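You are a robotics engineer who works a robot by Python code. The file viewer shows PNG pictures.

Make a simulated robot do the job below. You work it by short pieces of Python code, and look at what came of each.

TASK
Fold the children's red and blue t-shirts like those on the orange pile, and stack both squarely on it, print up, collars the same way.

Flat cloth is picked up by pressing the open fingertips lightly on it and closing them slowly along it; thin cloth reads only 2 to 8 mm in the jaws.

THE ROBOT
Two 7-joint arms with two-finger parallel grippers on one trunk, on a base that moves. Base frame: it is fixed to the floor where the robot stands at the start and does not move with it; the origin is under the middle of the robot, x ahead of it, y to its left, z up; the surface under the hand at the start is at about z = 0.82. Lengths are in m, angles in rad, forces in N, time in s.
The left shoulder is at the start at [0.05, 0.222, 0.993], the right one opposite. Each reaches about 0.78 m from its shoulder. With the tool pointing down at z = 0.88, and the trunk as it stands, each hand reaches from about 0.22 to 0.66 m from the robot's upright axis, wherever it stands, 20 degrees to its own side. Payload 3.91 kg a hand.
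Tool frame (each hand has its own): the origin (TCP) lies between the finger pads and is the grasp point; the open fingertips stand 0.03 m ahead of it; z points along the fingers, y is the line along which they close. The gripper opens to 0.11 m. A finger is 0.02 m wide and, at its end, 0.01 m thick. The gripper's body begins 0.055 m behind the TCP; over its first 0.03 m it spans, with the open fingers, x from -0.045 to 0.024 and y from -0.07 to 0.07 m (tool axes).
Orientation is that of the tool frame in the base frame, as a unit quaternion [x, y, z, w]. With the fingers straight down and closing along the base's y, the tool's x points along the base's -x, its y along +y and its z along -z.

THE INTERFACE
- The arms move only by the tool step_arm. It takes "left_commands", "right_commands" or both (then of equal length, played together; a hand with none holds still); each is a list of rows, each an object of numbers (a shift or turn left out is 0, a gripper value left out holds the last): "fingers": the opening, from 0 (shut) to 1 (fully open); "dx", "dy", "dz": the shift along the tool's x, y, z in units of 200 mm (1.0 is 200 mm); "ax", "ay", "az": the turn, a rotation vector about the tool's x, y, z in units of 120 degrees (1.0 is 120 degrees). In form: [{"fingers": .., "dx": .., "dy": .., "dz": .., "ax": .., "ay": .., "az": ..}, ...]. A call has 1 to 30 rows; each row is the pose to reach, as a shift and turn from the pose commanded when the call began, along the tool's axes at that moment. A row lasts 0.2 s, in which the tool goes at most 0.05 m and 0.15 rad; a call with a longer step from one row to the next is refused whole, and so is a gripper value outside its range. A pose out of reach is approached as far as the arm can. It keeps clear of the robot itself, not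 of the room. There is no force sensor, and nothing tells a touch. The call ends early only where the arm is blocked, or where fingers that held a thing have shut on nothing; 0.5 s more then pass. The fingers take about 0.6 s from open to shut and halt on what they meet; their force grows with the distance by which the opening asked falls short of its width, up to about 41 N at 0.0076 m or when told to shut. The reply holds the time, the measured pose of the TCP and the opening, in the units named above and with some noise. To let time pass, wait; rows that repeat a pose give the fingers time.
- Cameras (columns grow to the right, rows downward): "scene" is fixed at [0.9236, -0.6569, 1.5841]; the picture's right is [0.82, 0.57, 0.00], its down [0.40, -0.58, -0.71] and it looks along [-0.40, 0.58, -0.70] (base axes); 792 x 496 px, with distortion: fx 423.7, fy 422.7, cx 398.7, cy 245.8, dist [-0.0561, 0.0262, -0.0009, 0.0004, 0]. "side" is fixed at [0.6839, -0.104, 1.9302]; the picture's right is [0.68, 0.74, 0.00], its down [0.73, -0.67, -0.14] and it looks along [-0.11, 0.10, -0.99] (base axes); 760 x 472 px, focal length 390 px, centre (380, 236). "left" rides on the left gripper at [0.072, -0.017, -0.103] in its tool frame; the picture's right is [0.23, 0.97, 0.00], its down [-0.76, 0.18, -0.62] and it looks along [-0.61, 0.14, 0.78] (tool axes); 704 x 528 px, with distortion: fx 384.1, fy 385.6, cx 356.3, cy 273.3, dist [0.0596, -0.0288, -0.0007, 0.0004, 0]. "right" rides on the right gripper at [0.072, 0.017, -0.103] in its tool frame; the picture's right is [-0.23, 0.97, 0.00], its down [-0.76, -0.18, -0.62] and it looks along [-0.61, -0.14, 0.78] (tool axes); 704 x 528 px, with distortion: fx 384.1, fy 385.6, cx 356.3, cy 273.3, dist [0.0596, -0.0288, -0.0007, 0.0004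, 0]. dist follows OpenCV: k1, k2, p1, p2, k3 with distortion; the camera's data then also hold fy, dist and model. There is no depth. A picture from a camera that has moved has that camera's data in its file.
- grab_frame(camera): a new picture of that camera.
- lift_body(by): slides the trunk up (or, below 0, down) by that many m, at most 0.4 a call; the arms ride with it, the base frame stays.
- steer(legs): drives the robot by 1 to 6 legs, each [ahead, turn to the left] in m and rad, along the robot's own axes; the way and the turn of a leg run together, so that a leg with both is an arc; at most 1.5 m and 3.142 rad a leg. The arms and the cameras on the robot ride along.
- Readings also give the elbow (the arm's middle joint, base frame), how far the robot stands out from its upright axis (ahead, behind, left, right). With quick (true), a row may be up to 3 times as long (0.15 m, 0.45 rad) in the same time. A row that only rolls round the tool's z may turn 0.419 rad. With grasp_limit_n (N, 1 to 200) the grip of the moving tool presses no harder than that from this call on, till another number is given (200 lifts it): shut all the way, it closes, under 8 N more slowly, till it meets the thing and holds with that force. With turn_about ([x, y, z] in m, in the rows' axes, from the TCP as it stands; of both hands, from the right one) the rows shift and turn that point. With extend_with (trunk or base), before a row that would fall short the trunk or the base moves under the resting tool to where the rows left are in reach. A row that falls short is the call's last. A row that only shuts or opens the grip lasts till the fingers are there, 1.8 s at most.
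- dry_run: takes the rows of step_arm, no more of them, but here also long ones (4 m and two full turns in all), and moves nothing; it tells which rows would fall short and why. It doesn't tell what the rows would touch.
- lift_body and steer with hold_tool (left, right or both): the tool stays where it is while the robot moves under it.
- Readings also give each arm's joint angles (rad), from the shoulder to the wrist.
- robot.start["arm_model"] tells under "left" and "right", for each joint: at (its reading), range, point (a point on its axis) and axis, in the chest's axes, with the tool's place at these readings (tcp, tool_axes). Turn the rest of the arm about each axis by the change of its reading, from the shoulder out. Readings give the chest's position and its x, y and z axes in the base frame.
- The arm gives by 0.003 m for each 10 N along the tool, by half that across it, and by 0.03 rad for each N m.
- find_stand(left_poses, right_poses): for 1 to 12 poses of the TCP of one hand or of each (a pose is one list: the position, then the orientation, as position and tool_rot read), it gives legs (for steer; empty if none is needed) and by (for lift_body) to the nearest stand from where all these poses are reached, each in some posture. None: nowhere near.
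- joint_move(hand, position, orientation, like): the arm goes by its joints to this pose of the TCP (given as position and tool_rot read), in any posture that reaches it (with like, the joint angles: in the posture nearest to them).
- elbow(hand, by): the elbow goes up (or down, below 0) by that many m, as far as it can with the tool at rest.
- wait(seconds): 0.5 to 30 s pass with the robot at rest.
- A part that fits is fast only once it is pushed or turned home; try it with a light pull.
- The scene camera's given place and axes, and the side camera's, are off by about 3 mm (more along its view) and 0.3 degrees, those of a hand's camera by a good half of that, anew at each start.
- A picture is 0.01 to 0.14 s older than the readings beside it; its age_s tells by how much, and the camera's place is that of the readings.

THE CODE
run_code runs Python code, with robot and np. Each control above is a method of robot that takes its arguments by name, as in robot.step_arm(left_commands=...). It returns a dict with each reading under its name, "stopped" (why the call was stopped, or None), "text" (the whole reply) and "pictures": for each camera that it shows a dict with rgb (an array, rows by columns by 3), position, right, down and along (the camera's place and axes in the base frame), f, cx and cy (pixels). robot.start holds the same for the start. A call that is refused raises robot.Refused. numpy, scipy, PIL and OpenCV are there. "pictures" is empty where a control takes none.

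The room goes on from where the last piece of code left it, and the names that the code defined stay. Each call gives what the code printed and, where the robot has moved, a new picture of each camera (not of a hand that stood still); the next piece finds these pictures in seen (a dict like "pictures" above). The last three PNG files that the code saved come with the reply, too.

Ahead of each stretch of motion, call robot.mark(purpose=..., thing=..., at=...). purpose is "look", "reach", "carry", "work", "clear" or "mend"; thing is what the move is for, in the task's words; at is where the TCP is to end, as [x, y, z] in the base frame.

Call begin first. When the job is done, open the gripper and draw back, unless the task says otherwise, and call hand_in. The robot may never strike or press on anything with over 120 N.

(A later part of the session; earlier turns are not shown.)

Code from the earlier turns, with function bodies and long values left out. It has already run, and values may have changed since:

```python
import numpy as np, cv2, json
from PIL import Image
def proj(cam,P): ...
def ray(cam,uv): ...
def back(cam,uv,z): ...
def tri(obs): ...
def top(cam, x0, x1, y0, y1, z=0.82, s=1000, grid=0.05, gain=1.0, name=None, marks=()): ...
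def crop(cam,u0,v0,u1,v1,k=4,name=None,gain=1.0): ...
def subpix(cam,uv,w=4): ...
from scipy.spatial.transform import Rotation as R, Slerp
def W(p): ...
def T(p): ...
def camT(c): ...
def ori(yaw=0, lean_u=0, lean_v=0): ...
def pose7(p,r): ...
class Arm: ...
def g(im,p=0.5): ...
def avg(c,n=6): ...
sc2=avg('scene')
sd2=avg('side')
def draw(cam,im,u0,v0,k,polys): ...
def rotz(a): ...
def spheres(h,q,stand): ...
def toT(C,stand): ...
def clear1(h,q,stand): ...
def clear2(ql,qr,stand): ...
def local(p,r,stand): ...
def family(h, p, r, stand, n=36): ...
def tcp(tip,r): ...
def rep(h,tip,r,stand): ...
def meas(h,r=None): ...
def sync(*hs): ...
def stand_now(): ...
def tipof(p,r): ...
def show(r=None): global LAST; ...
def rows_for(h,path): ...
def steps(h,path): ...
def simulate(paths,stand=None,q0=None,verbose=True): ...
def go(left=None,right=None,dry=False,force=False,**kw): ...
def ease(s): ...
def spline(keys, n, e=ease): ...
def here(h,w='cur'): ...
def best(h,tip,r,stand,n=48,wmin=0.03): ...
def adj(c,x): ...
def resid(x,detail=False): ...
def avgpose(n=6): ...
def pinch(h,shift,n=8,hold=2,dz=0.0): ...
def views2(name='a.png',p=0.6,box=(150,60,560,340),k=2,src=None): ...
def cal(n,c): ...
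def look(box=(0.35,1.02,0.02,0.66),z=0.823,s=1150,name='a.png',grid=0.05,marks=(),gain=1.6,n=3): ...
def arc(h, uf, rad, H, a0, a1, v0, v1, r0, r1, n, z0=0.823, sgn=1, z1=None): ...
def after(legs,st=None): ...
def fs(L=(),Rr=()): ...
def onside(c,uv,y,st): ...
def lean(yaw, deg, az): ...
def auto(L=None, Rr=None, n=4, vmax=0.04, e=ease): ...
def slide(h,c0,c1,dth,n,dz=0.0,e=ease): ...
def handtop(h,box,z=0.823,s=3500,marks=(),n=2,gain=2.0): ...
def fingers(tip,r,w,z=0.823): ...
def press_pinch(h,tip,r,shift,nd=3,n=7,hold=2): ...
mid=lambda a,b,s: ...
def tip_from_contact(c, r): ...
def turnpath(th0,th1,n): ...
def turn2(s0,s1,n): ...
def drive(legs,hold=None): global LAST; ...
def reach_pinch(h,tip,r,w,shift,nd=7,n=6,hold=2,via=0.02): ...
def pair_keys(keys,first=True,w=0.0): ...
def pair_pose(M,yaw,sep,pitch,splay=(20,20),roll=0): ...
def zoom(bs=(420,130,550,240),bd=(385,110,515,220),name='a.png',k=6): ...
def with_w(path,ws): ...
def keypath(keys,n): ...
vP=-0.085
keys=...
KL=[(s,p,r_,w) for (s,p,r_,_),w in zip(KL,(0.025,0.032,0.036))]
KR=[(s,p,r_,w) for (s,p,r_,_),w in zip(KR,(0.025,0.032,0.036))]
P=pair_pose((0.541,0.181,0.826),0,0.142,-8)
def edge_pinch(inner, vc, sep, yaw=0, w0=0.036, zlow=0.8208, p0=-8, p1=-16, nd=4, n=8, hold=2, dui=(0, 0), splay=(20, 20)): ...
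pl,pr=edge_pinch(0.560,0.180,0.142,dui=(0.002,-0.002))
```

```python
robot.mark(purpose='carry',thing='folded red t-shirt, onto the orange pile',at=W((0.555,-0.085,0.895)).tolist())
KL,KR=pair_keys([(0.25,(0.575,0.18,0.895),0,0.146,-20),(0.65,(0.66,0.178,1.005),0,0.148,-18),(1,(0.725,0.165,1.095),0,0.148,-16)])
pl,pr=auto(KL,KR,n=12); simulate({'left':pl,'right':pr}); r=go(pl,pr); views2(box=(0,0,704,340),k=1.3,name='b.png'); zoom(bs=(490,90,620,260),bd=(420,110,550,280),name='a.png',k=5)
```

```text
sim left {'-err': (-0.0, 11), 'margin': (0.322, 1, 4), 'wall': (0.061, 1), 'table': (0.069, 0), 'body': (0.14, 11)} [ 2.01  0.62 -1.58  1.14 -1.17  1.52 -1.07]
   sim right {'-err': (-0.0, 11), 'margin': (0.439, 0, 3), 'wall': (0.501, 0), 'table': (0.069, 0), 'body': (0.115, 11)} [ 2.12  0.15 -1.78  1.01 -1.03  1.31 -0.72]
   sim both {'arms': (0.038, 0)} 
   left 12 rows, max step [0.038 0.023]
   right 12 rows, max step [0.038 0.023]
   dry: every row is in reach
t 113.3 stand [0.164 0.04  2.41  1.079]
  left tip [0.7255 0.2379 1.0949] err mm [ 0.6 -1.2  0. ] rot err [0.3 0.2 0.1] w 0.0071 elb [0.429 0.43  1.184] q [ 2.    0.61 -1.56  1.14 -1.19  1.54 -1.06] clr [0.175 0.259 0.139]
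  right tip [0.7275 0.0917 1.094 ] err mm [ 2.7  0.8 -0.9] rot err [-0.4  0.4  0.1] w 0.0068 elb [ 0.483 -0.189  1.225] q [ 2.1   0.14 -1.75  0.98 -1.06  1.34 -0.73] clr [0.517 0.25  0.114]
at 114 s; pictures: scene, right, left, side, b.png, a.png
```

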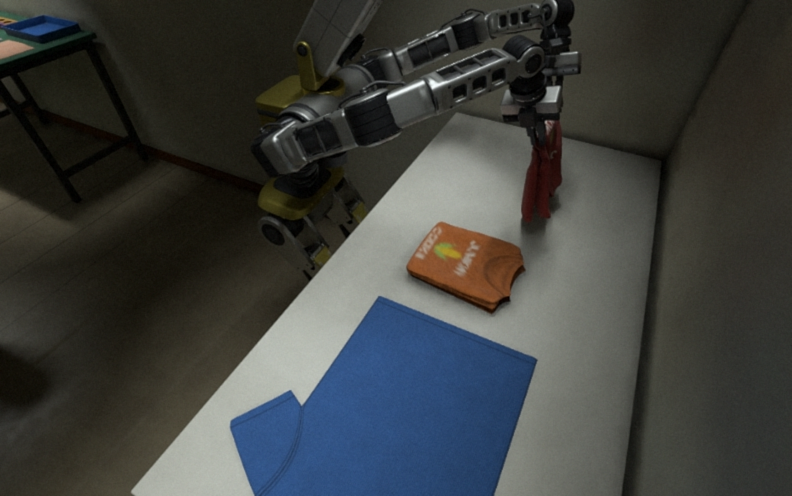

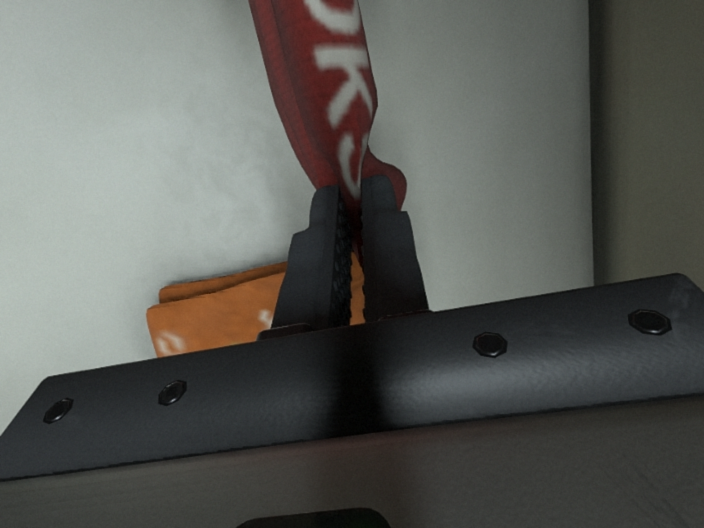

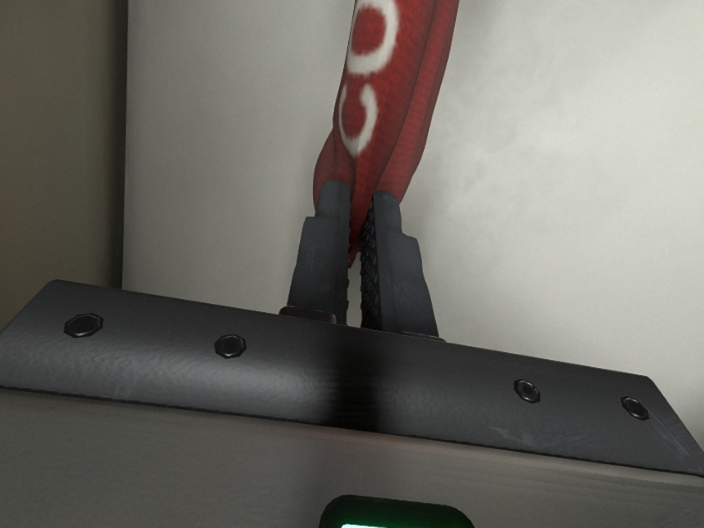

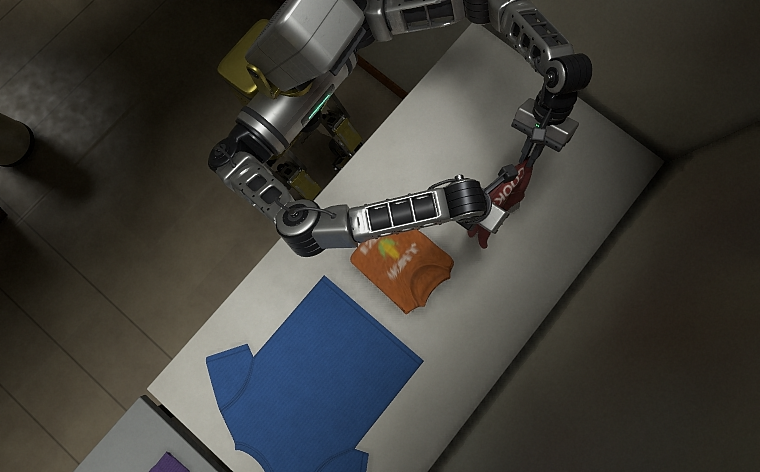

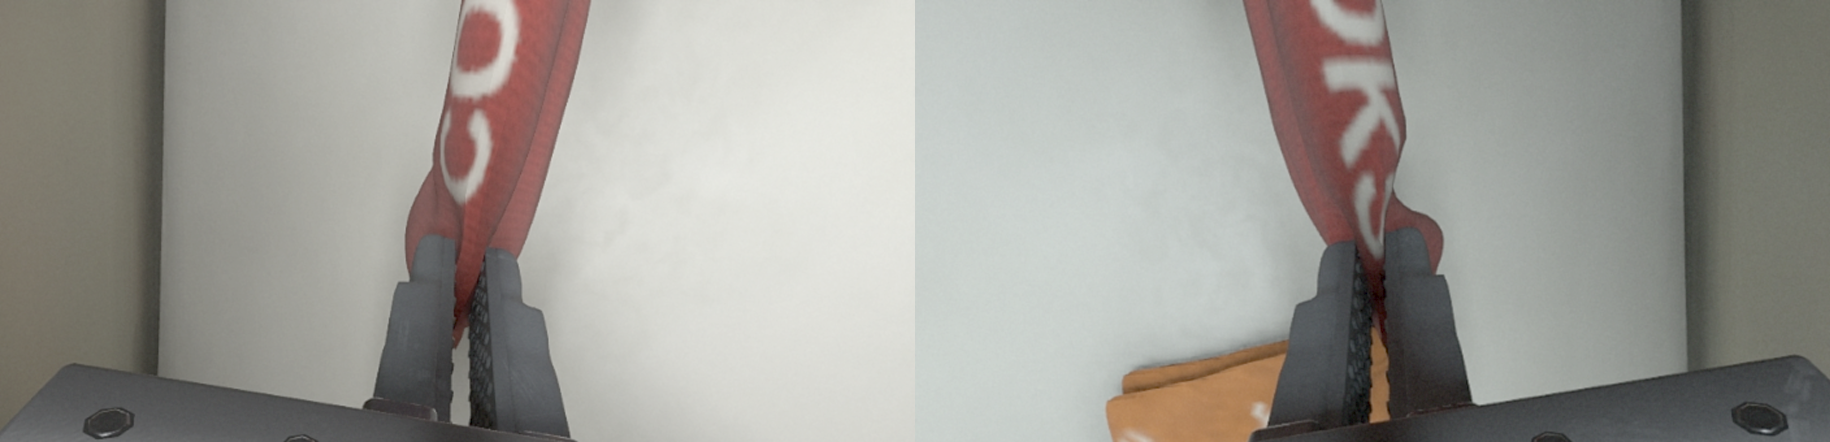

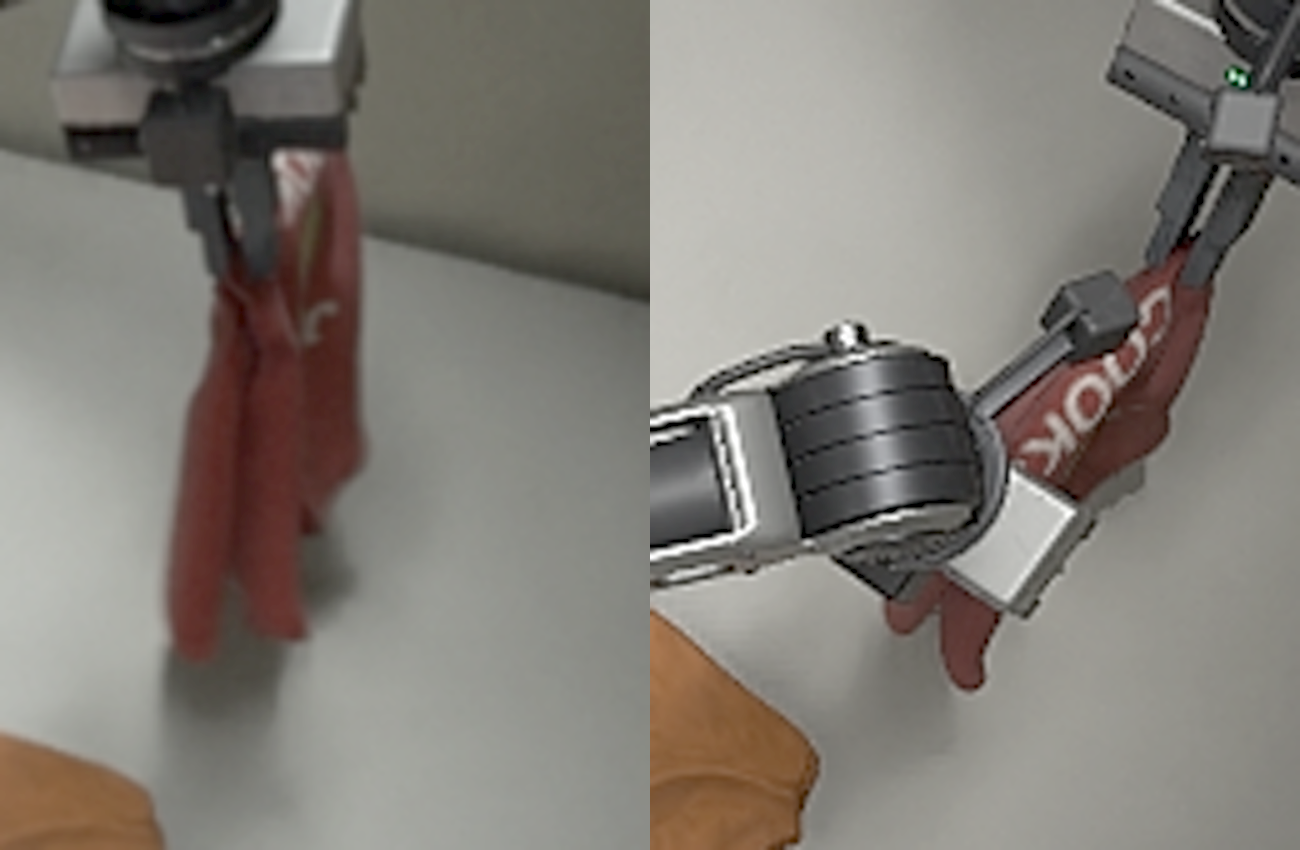

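```python
cs=cal('scene',avg('scene',6)); cd=cal('side',avg('side',6)); cr=cal('right',avg('right',2))
print('hem R',tri([(cs,(527.5,221)),(cd,(470.5,235.5))]))
print('shoulder R',tri([(cs,(550.5,217)),(cd,(483.5,247))]))
print('shoulder L',tri([(cs,(562.5,183)),(cd,(523,196))]))
# pile: print features and corners
for nm,o in {'corn tip':[(cs,(460.5,256.5)),(cd,(397,258))],'corn foot':[(cs,(434,248.5)),(cd,(380,241))],
  'collar tip R':[(cs,(509.5,296)),(cd,(424.5,305.5))],'collar tip L':[(cs,(523,264.5)),(cd,(449.5,277))],
  'corner near R':[(cs,(407,266)),(cd,(351,259))],'corner far R':[(cs,(494,302.5)),(cd,(406,313))]}.items(): print(nm,tri(o))
a=top(cal('side',sd2),0.48,0.84,-0.24,0.08,z=0.85,s=2200,gain=1.5,grid=0.02); b=top(cal('scene',sc2),0.48,0.84,-0.24,0.08,z=0.85,s=2200,gain=1.5,grid=0.02)
Image.fromarray(np.hstack([a,b])).save('c.png')
```

```text
hem R (array([0.7501208 , 0.08683058, 0.87566006]), [[0.4, 0.0], [-0.4, -0.2]])
shoulder R (array([0.79619287, 0.07510421, 0.91666707]), [[-1.5, -0.1], [1.2, 0.7]])
shoulder L (array([0.79354016, 0.26034527, 0.89518087]), [[-0.9, -0.0], [0.8, 0.4]])
corn tip (array([ 0.63738438, -0.088144  ,  0.85579879]), [[-0.3, -0.0], [0.2, 0.1]])
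corn foot (array([ 0.56826504, -0.08175201,  0.84526414]), [[0.4, 0.1], [-0.3, -0.1]])
collar tip R (array([ 0.77726526, -0.13885309,  0.84143388]), [[0.5, 0.0], [-0.3, -0.1]])
collar tip L (array([ 0.7794042 , -0.03418388,  0.84461846]), [[0.9, 0.1], [-0.7, -0.3]])
corner near R (array([ 0.54006662, -0.17313523,  0.8564565 ]), [[0.7, 0.1], [-0.5, -0.2]])
corner far R (array([ 0.75197985, -0.18697299,  0.85935785]), [[-0.5, -0.1], [0.4, 0.2]])
at 115 s; pictures: c.png
```

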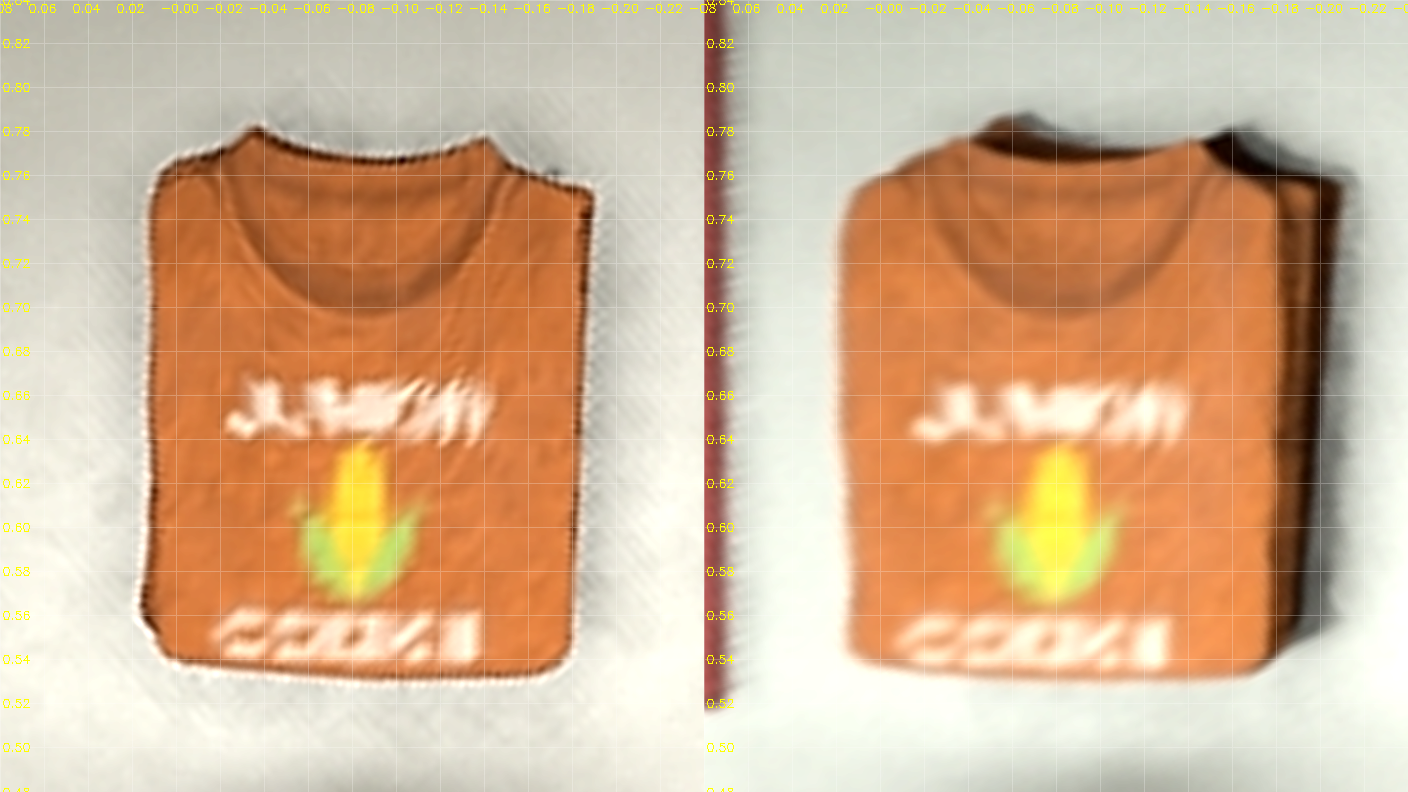

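```python
KL,KR=pair_keys([(0.62,(0.737,-0.07,1.093),-2,0.148,-18),(0.78,(0.733,-0.086,1.072),-2,0.148,-20),(1,(0.695,-0.086,1.03),-2,0.148,-24)])
pl,pr=auto(KL,KR,n=18); simulate({'left':pl,'right':pr}); r=go(pl,pr); zoom(bs=(395,170,575,330),bd=(335,190,515,350),name='a.png',k=5)
```

```text
sim left {'-err': (-0.0, 17), 'margin': (0.434, 11, 2), 'wall': (0.182, 0), 'table': (0.249, 17), 'body': (0.108, 10)} [ 1.97  0.2  -1.66  1.37 -1.39  1.14 -0.52]
   sim right {'-err': (-0.0, 17), 'margin': (0.607, 10, 6), 'wall': (0.538, 0), 'table': (0.249, 17), 'body': (0.119, 0)} [ 2.13  1.   -1.84  1.73 -1.28  1.19 -0.85]
   sim both {'arms': (0.043, 0)} 
   left 18 rows, max step [0.027 0.017]
   right 18 rows, max step [0.027 0.017]
   dry: every row is in reach
t 119.2 stand [0.164 0.04  2.41  1.08 ]
  left tip [ 0.6987 -0.0125  1.0286] err mm [ 1.2 -0.4 -1.4] rot err [-0.2  0.4  0.2] w 0.007 elb [0.474 0.316 1.194] q [ 1.98  0.2  -1.68  1.36 -1.37  1.12 -0.52] clr [0.289 0.248 0.118]
  right tip [ 0.6941 -0.159   1.0308] err mm [2.  1.  0.9] rot err [-0.3  0.6  0.2] w 0.0068 elb [ 0.389 -0.41   1.171] q [ 2.13  0.98 -1.84  1.71 -1.27  1.2  -0.86] clr [0.766 0.251 0.154]
at 119 s; pictures: scene, right, left, side, a.png
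```

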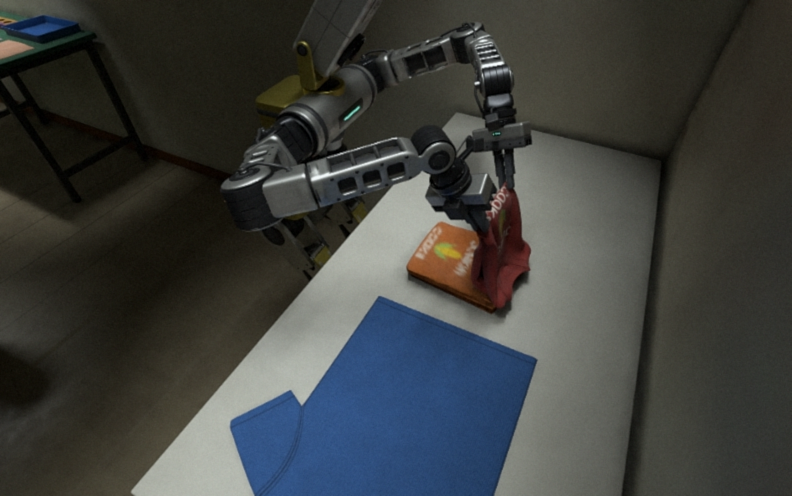

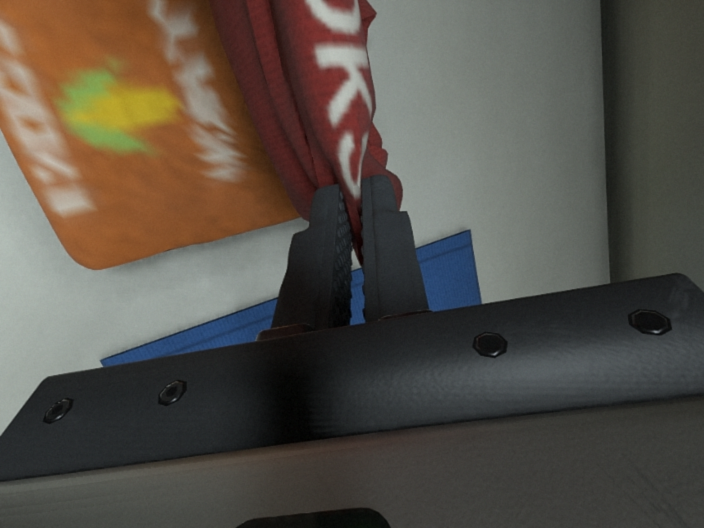

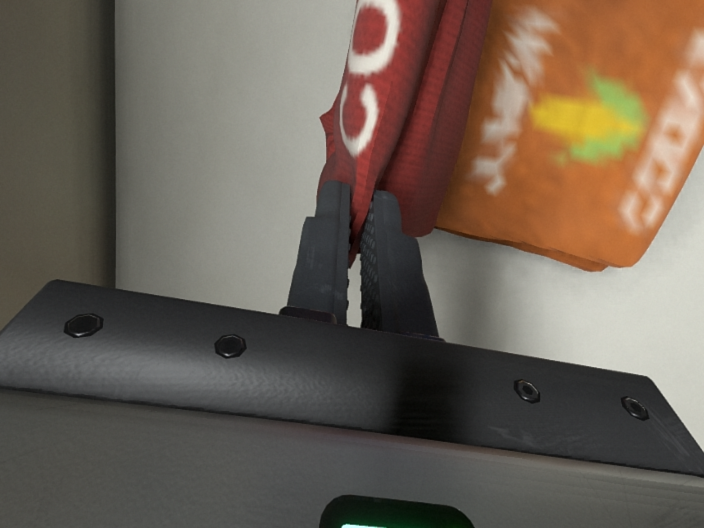

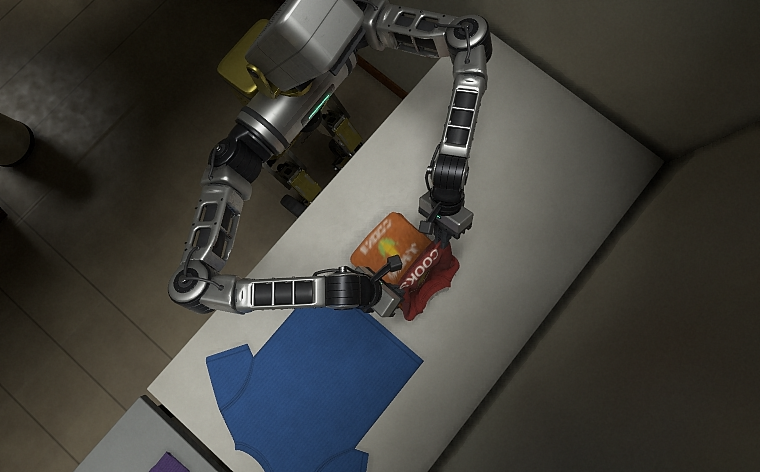

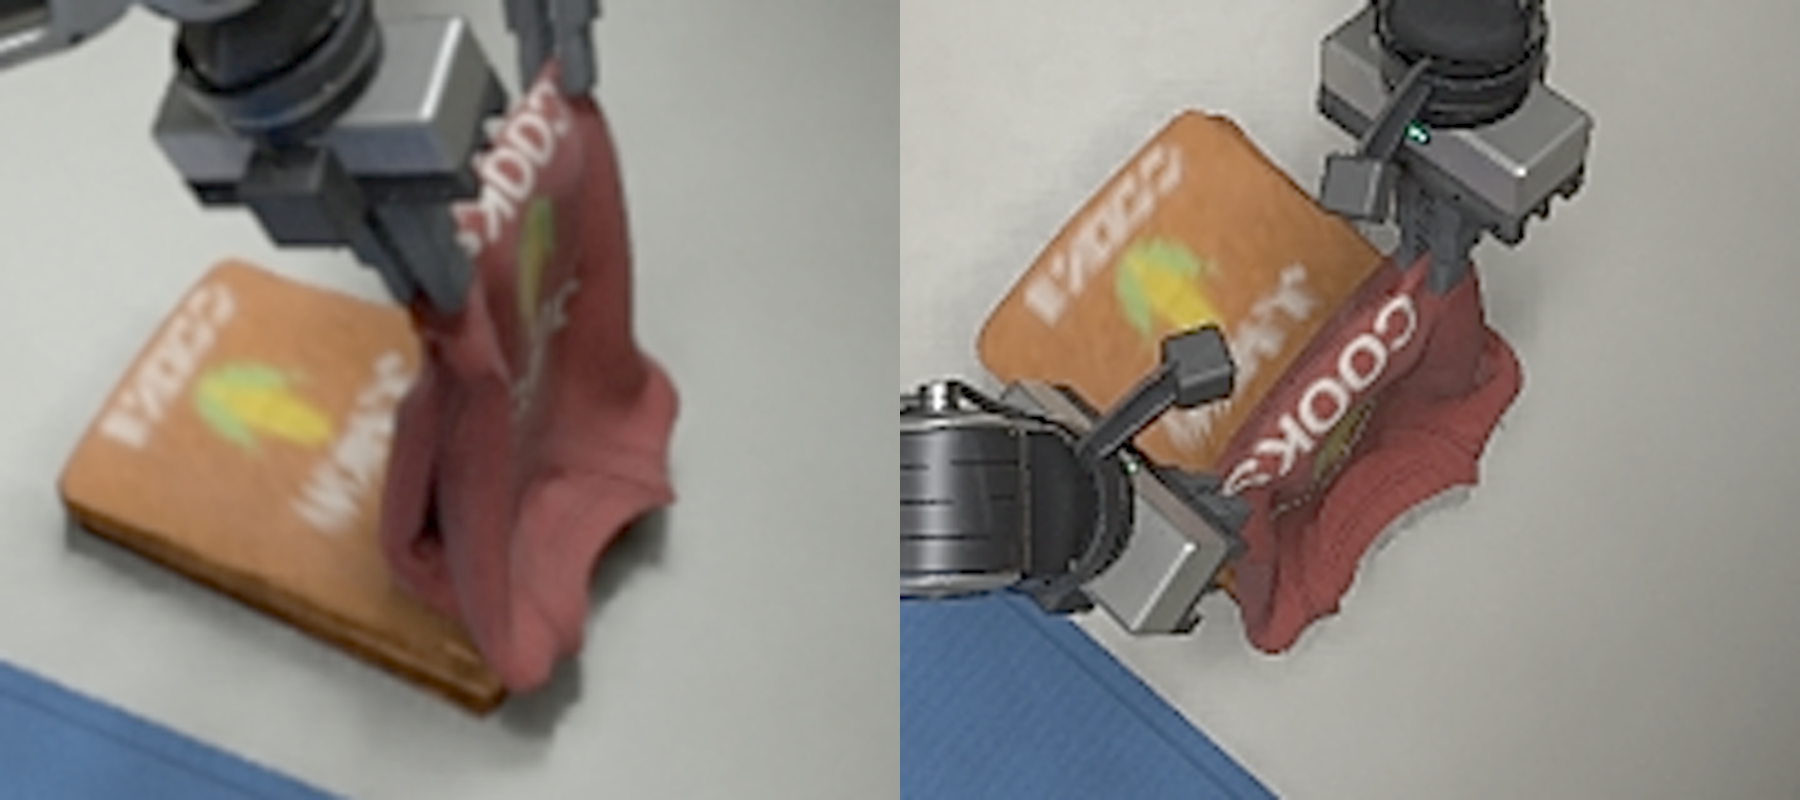

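```python
KL,KR=pair_keys([(0.3,(0.643,-0.085,0.997),-2,0.148,-26),(0.6,(0.597,-0.084,0.947),-2,0.148,-27),(0.85,(0.569,-0.083,0.895),-2,0.148,-27),(1,(0.563,-0.083,0.868),-2,0.148,-26)])
pl,pr=auto(KL,KR,n=13); simulate({'left':pl,'right':pr}); r=go(pl,pr); zoom(bs=(395,170,575,330),bd=(335,190,515,350),name='a.png',k=5)
look(box=(0.48,0.84,-0.24,0.08),s=2200,z=0.86,name='c.png',grid=0.02); views2(box=(0,0,704,340),k=1.3,name='b.png');
```

```text
sim left {'-err': (-0.0, 12), 'margin': (0.456, 11, 4), 'wall': (0.257, 6), 'table': (0.084, 12), 'body': (0.119, 0)} [ 1.88  0.27 -1.95  2.06 -2.01  0.91  0.27]
   sim right {'-err': (-0.0, 12), 'margin': (0.115, 11, 4), 'wall': (0.764, 8), 'table': (0.084, 12), 'body': (0.15, 11)} [ 1.95  1.38 -2.09  2.4  -1.89  0.91 -0.47]
   sim both {'arms': (0.043, 0)} 
   left 13 rows, max step [0.023 0.01 ]
   right 13 rows, max step [0.023 0.01 ]
   dry: every row is in reach
t 122.4 stand [0.163 0.041 2.416 1.08 ]
  left tip [ 0.5657 -0.0099  0.8707] err mm [-0.  -0.8  2.7] rot err [-0.  -0.3  0.1] w 0.0071 elb [0.482 0.337 1.162] q [ 1.88  0.27 -1.94  2.05 -2.01  0.91  0.28] clr [0.267 0.086 0.122]
  right tip [ 0.5612 -0.1568  0.8723] err mm [0.8 0.  4.3] rot err [ 0.  -0.2  0.3] w 0.007 elb [ 0.306 -0.465  1.097] q [ 1.93  1.38 -2.06  2.39 -1.87  0.92 -0.48] clr [0.764 0.088 0.152]
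at 123 s; pictures: scene, right, left, side, a.png, c.png, b.png
```

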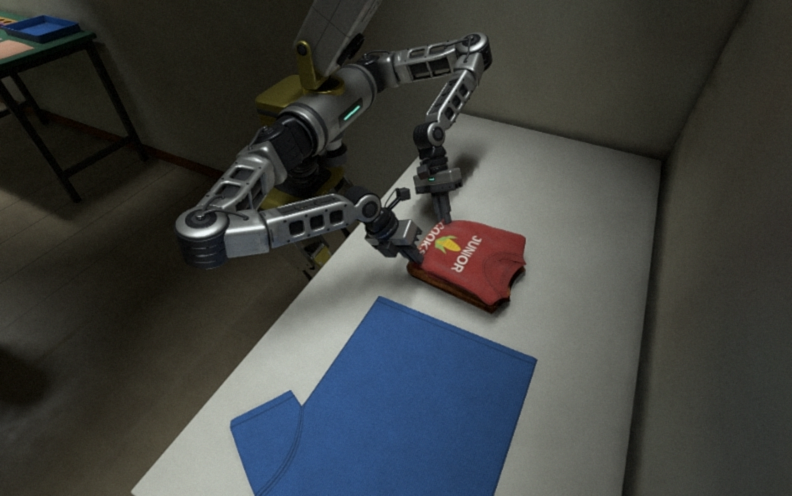

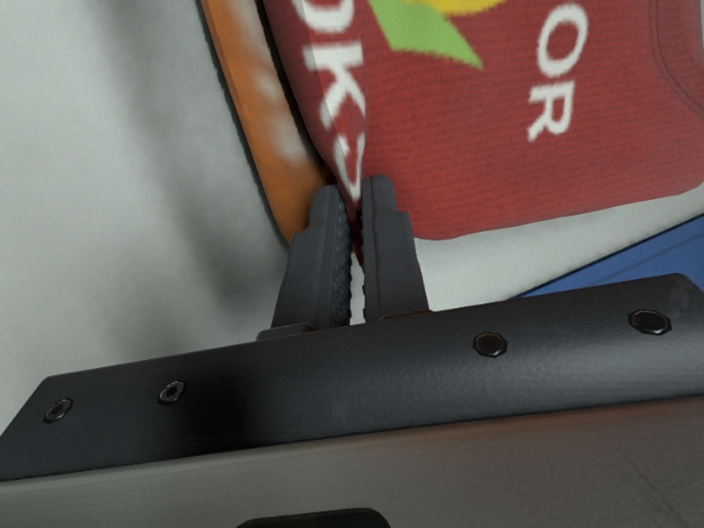

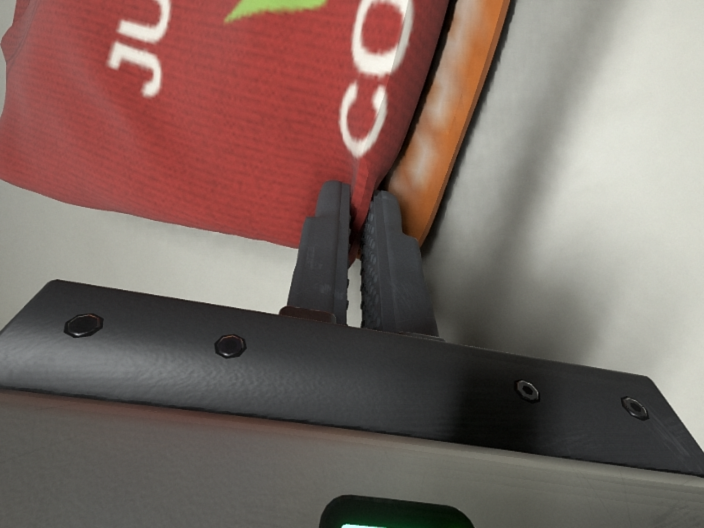

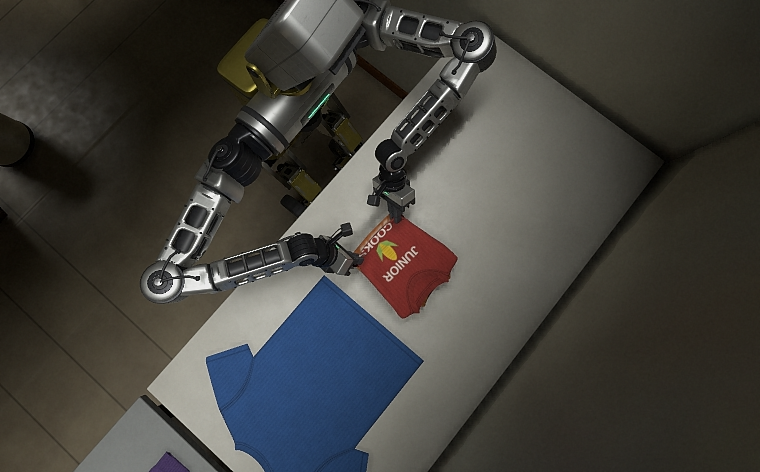

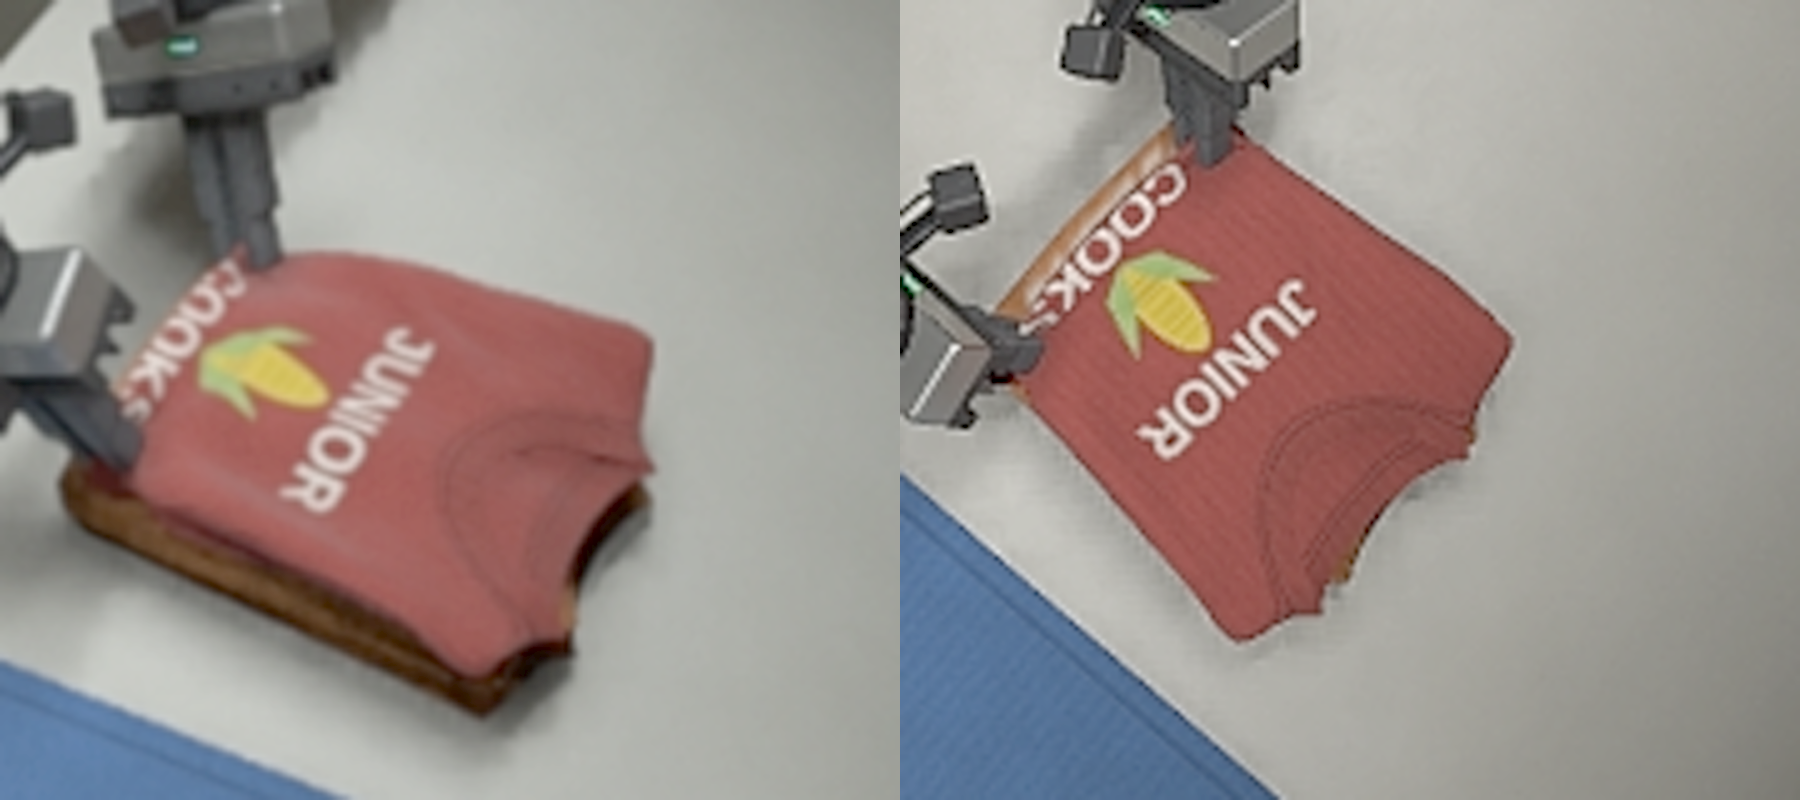

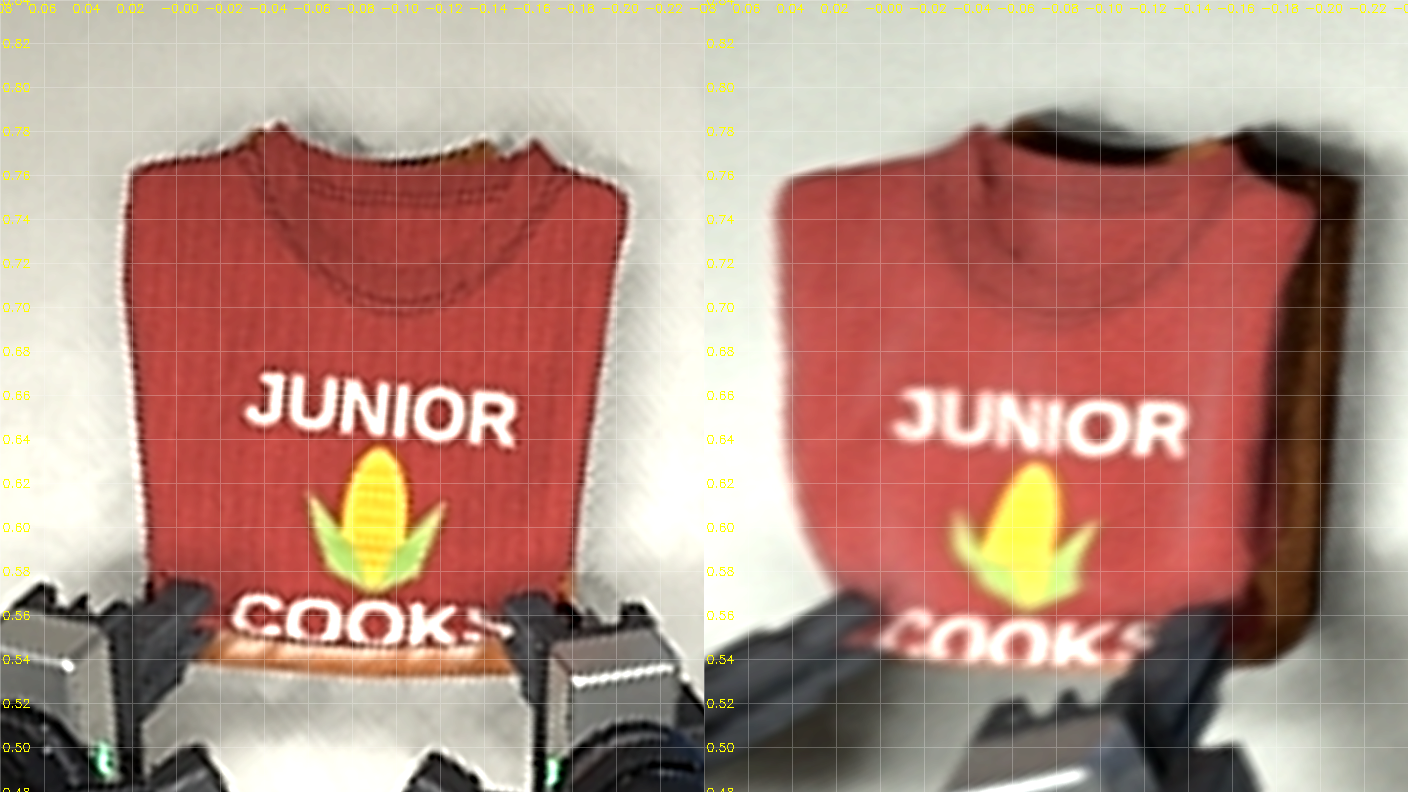

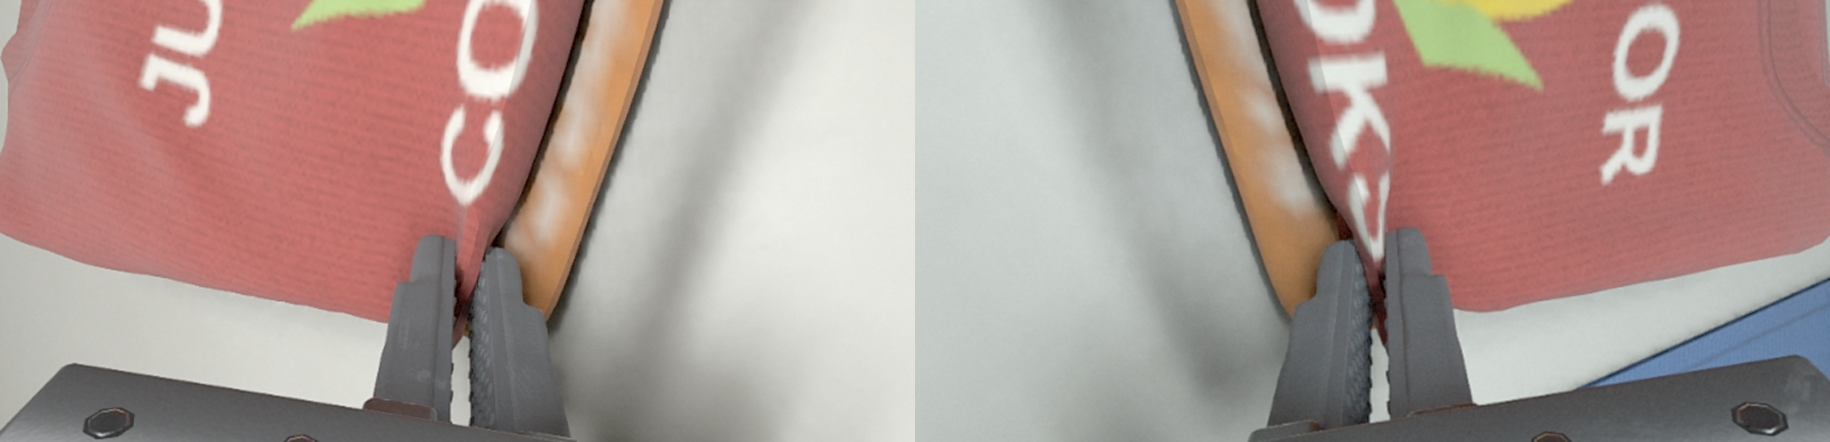

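```python
KL,KR=pair_keys([(0.3,(0.562,-0.083,0.877),-1.5,0.148,-26),(1,(0.559,-0.082,0.877),2.0,0.148,-26)])
pl,pr=auto(KL,KR,n=4); r=go(pl,pr); look(box=(0.48,0.84,-0.24,0.08),s=2200,z=0.88,name='c.png',grid=0.02);
```

```text
left 4 rows, max step [0.008 0.026]
   right 4 rows, max step [0.008 0.026]
   dry: every row is in reach
t 123.6 stand [0.163 0.04  2.41  1.08 ]
  left tip [ 0.5574 -0.0086  0.8772] err mm [ 1.  -0.5  0.3] rot err [-0.1  0.1  0.3] w 0.007 elb [0.481 0.332 1.167] q [ 1.89  0.25 -1.92  2.09 -2.01  0.98  0.38] clr [0.272 0.093 0.121]
  right tip [ 0.5618 -0.1562  0.8783] err mm [ 0.5 -0.3  1.4] rot err [0.  0.4 0.2] w 0.0068 elb [ 0.305 -0.466  1.098] q [ 1.95  1.39 -2.04  2.37 -1.77  0.92 -0.61] clr [0.767 0.095 0.159]
at 124 s; pictures: scene, right, left, side, c.png
```

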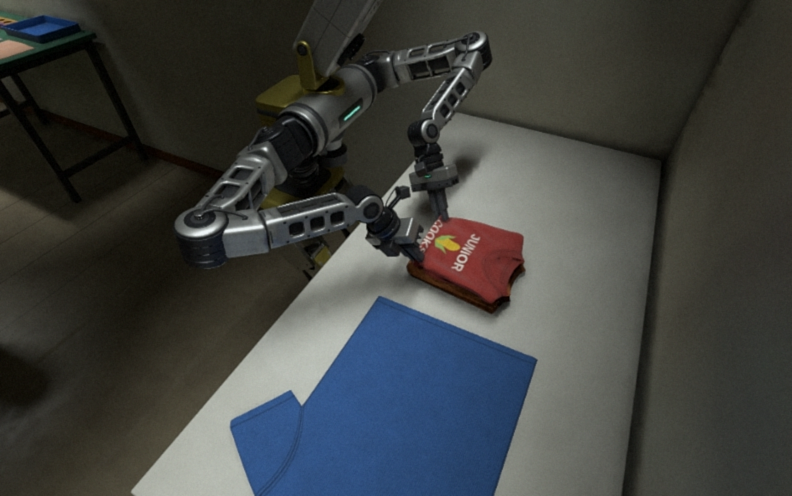

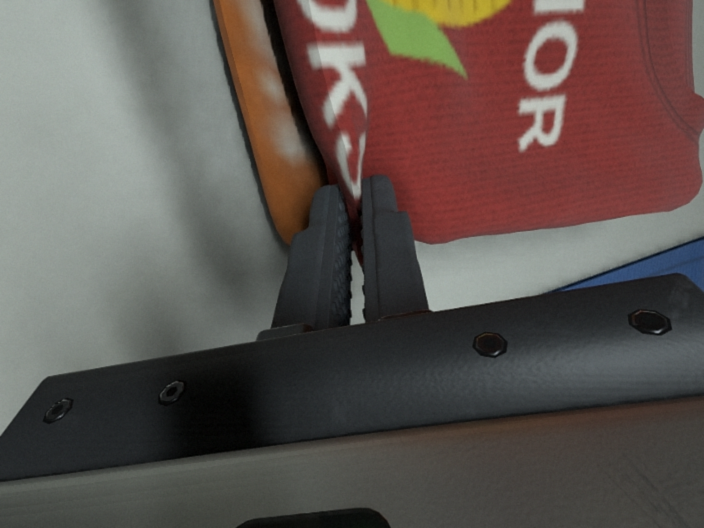

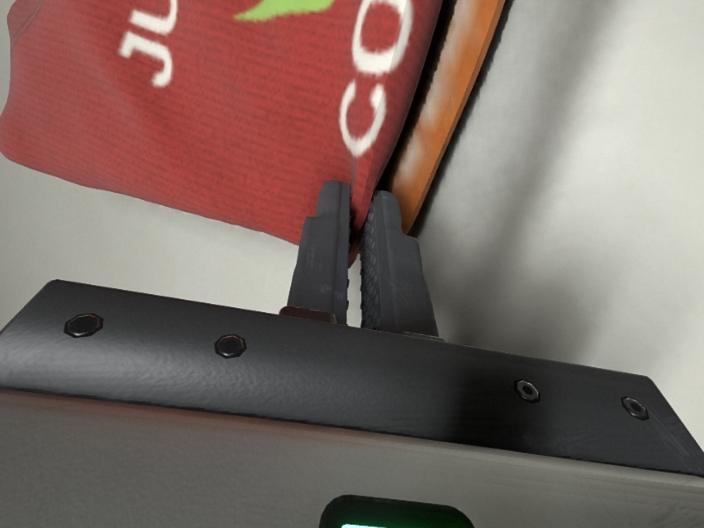

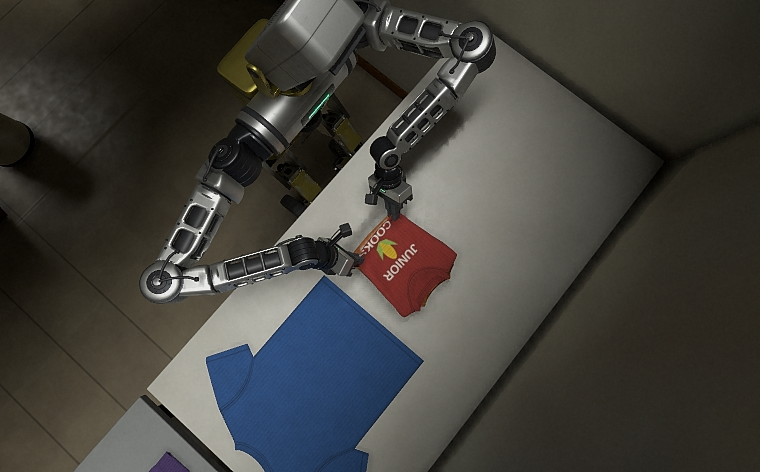

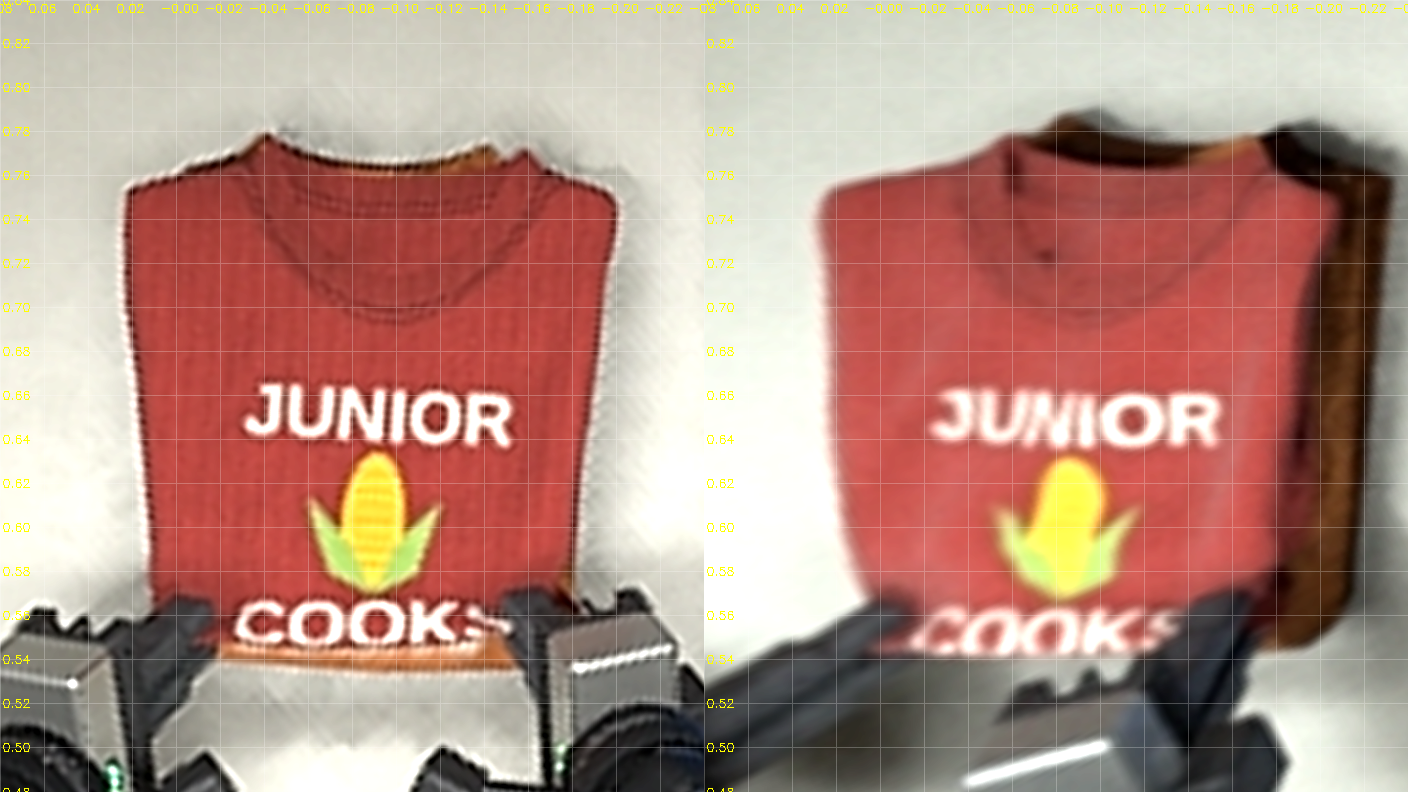

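```python
robot.mark(purpose='clear',thing='folded red t-shirt',at=W((0.53,-0.082,0.96)).tolist())
KL,KR=pair_keys([(0.45,(0.548,-0.082,0.885),2,0.150,-20),(1,(0.545,-0.082,0.935),1,0.165,-10)])
n=7; ws=[0.016,0.026,0.034,0.038,0.038,0.038,0.038]
r=go(with_w(spline(KL,n,e=lambda s:s),ws),with_w(spline(KR,n,e=lambda s:s),ws))
zoom(bs=(395,170,575,330),bd=(335,190,515,350),name='a.png',k=5); look(box=(0.48,0.84,-0.24,0.08),s=2200,z=0.88,name='c.png',grid=0.02);
```

```text
left 7 rows, max step [0.018 0.046]
   right 7 rows, max step [0.018 0.046]
   dry: every row is in reach
t 126.5 stand [0.164 0.041 2.41  1.079]
  left tip [ 5.447e-01 -2.000e-04  9.340e-01] err mm [ 1.1 -0.7 -1. ] rot err [0.1 0.1 0.3] w 0.0381 elb [0.469 0.357 1.182] q [ 1.95  0.34 -1.76  1.94 -1.42  1.04 -0.02] clr [0.248 0.171 0.126]
  right tip [ 0.5473 -0.1644  0.9369] err mm [1.  0.1 1.9] rot err [0.  0.2 0.1] w 0.0377 elb [ 0.323 -0.456  1.126] q [ 2.13  1.29 -1.96  2.19 -1.27  1.23 -0.72] clr [0.766 0.174 0.161]
at 127 s; pictures: scene, right, left, side, a.png, c.png
```

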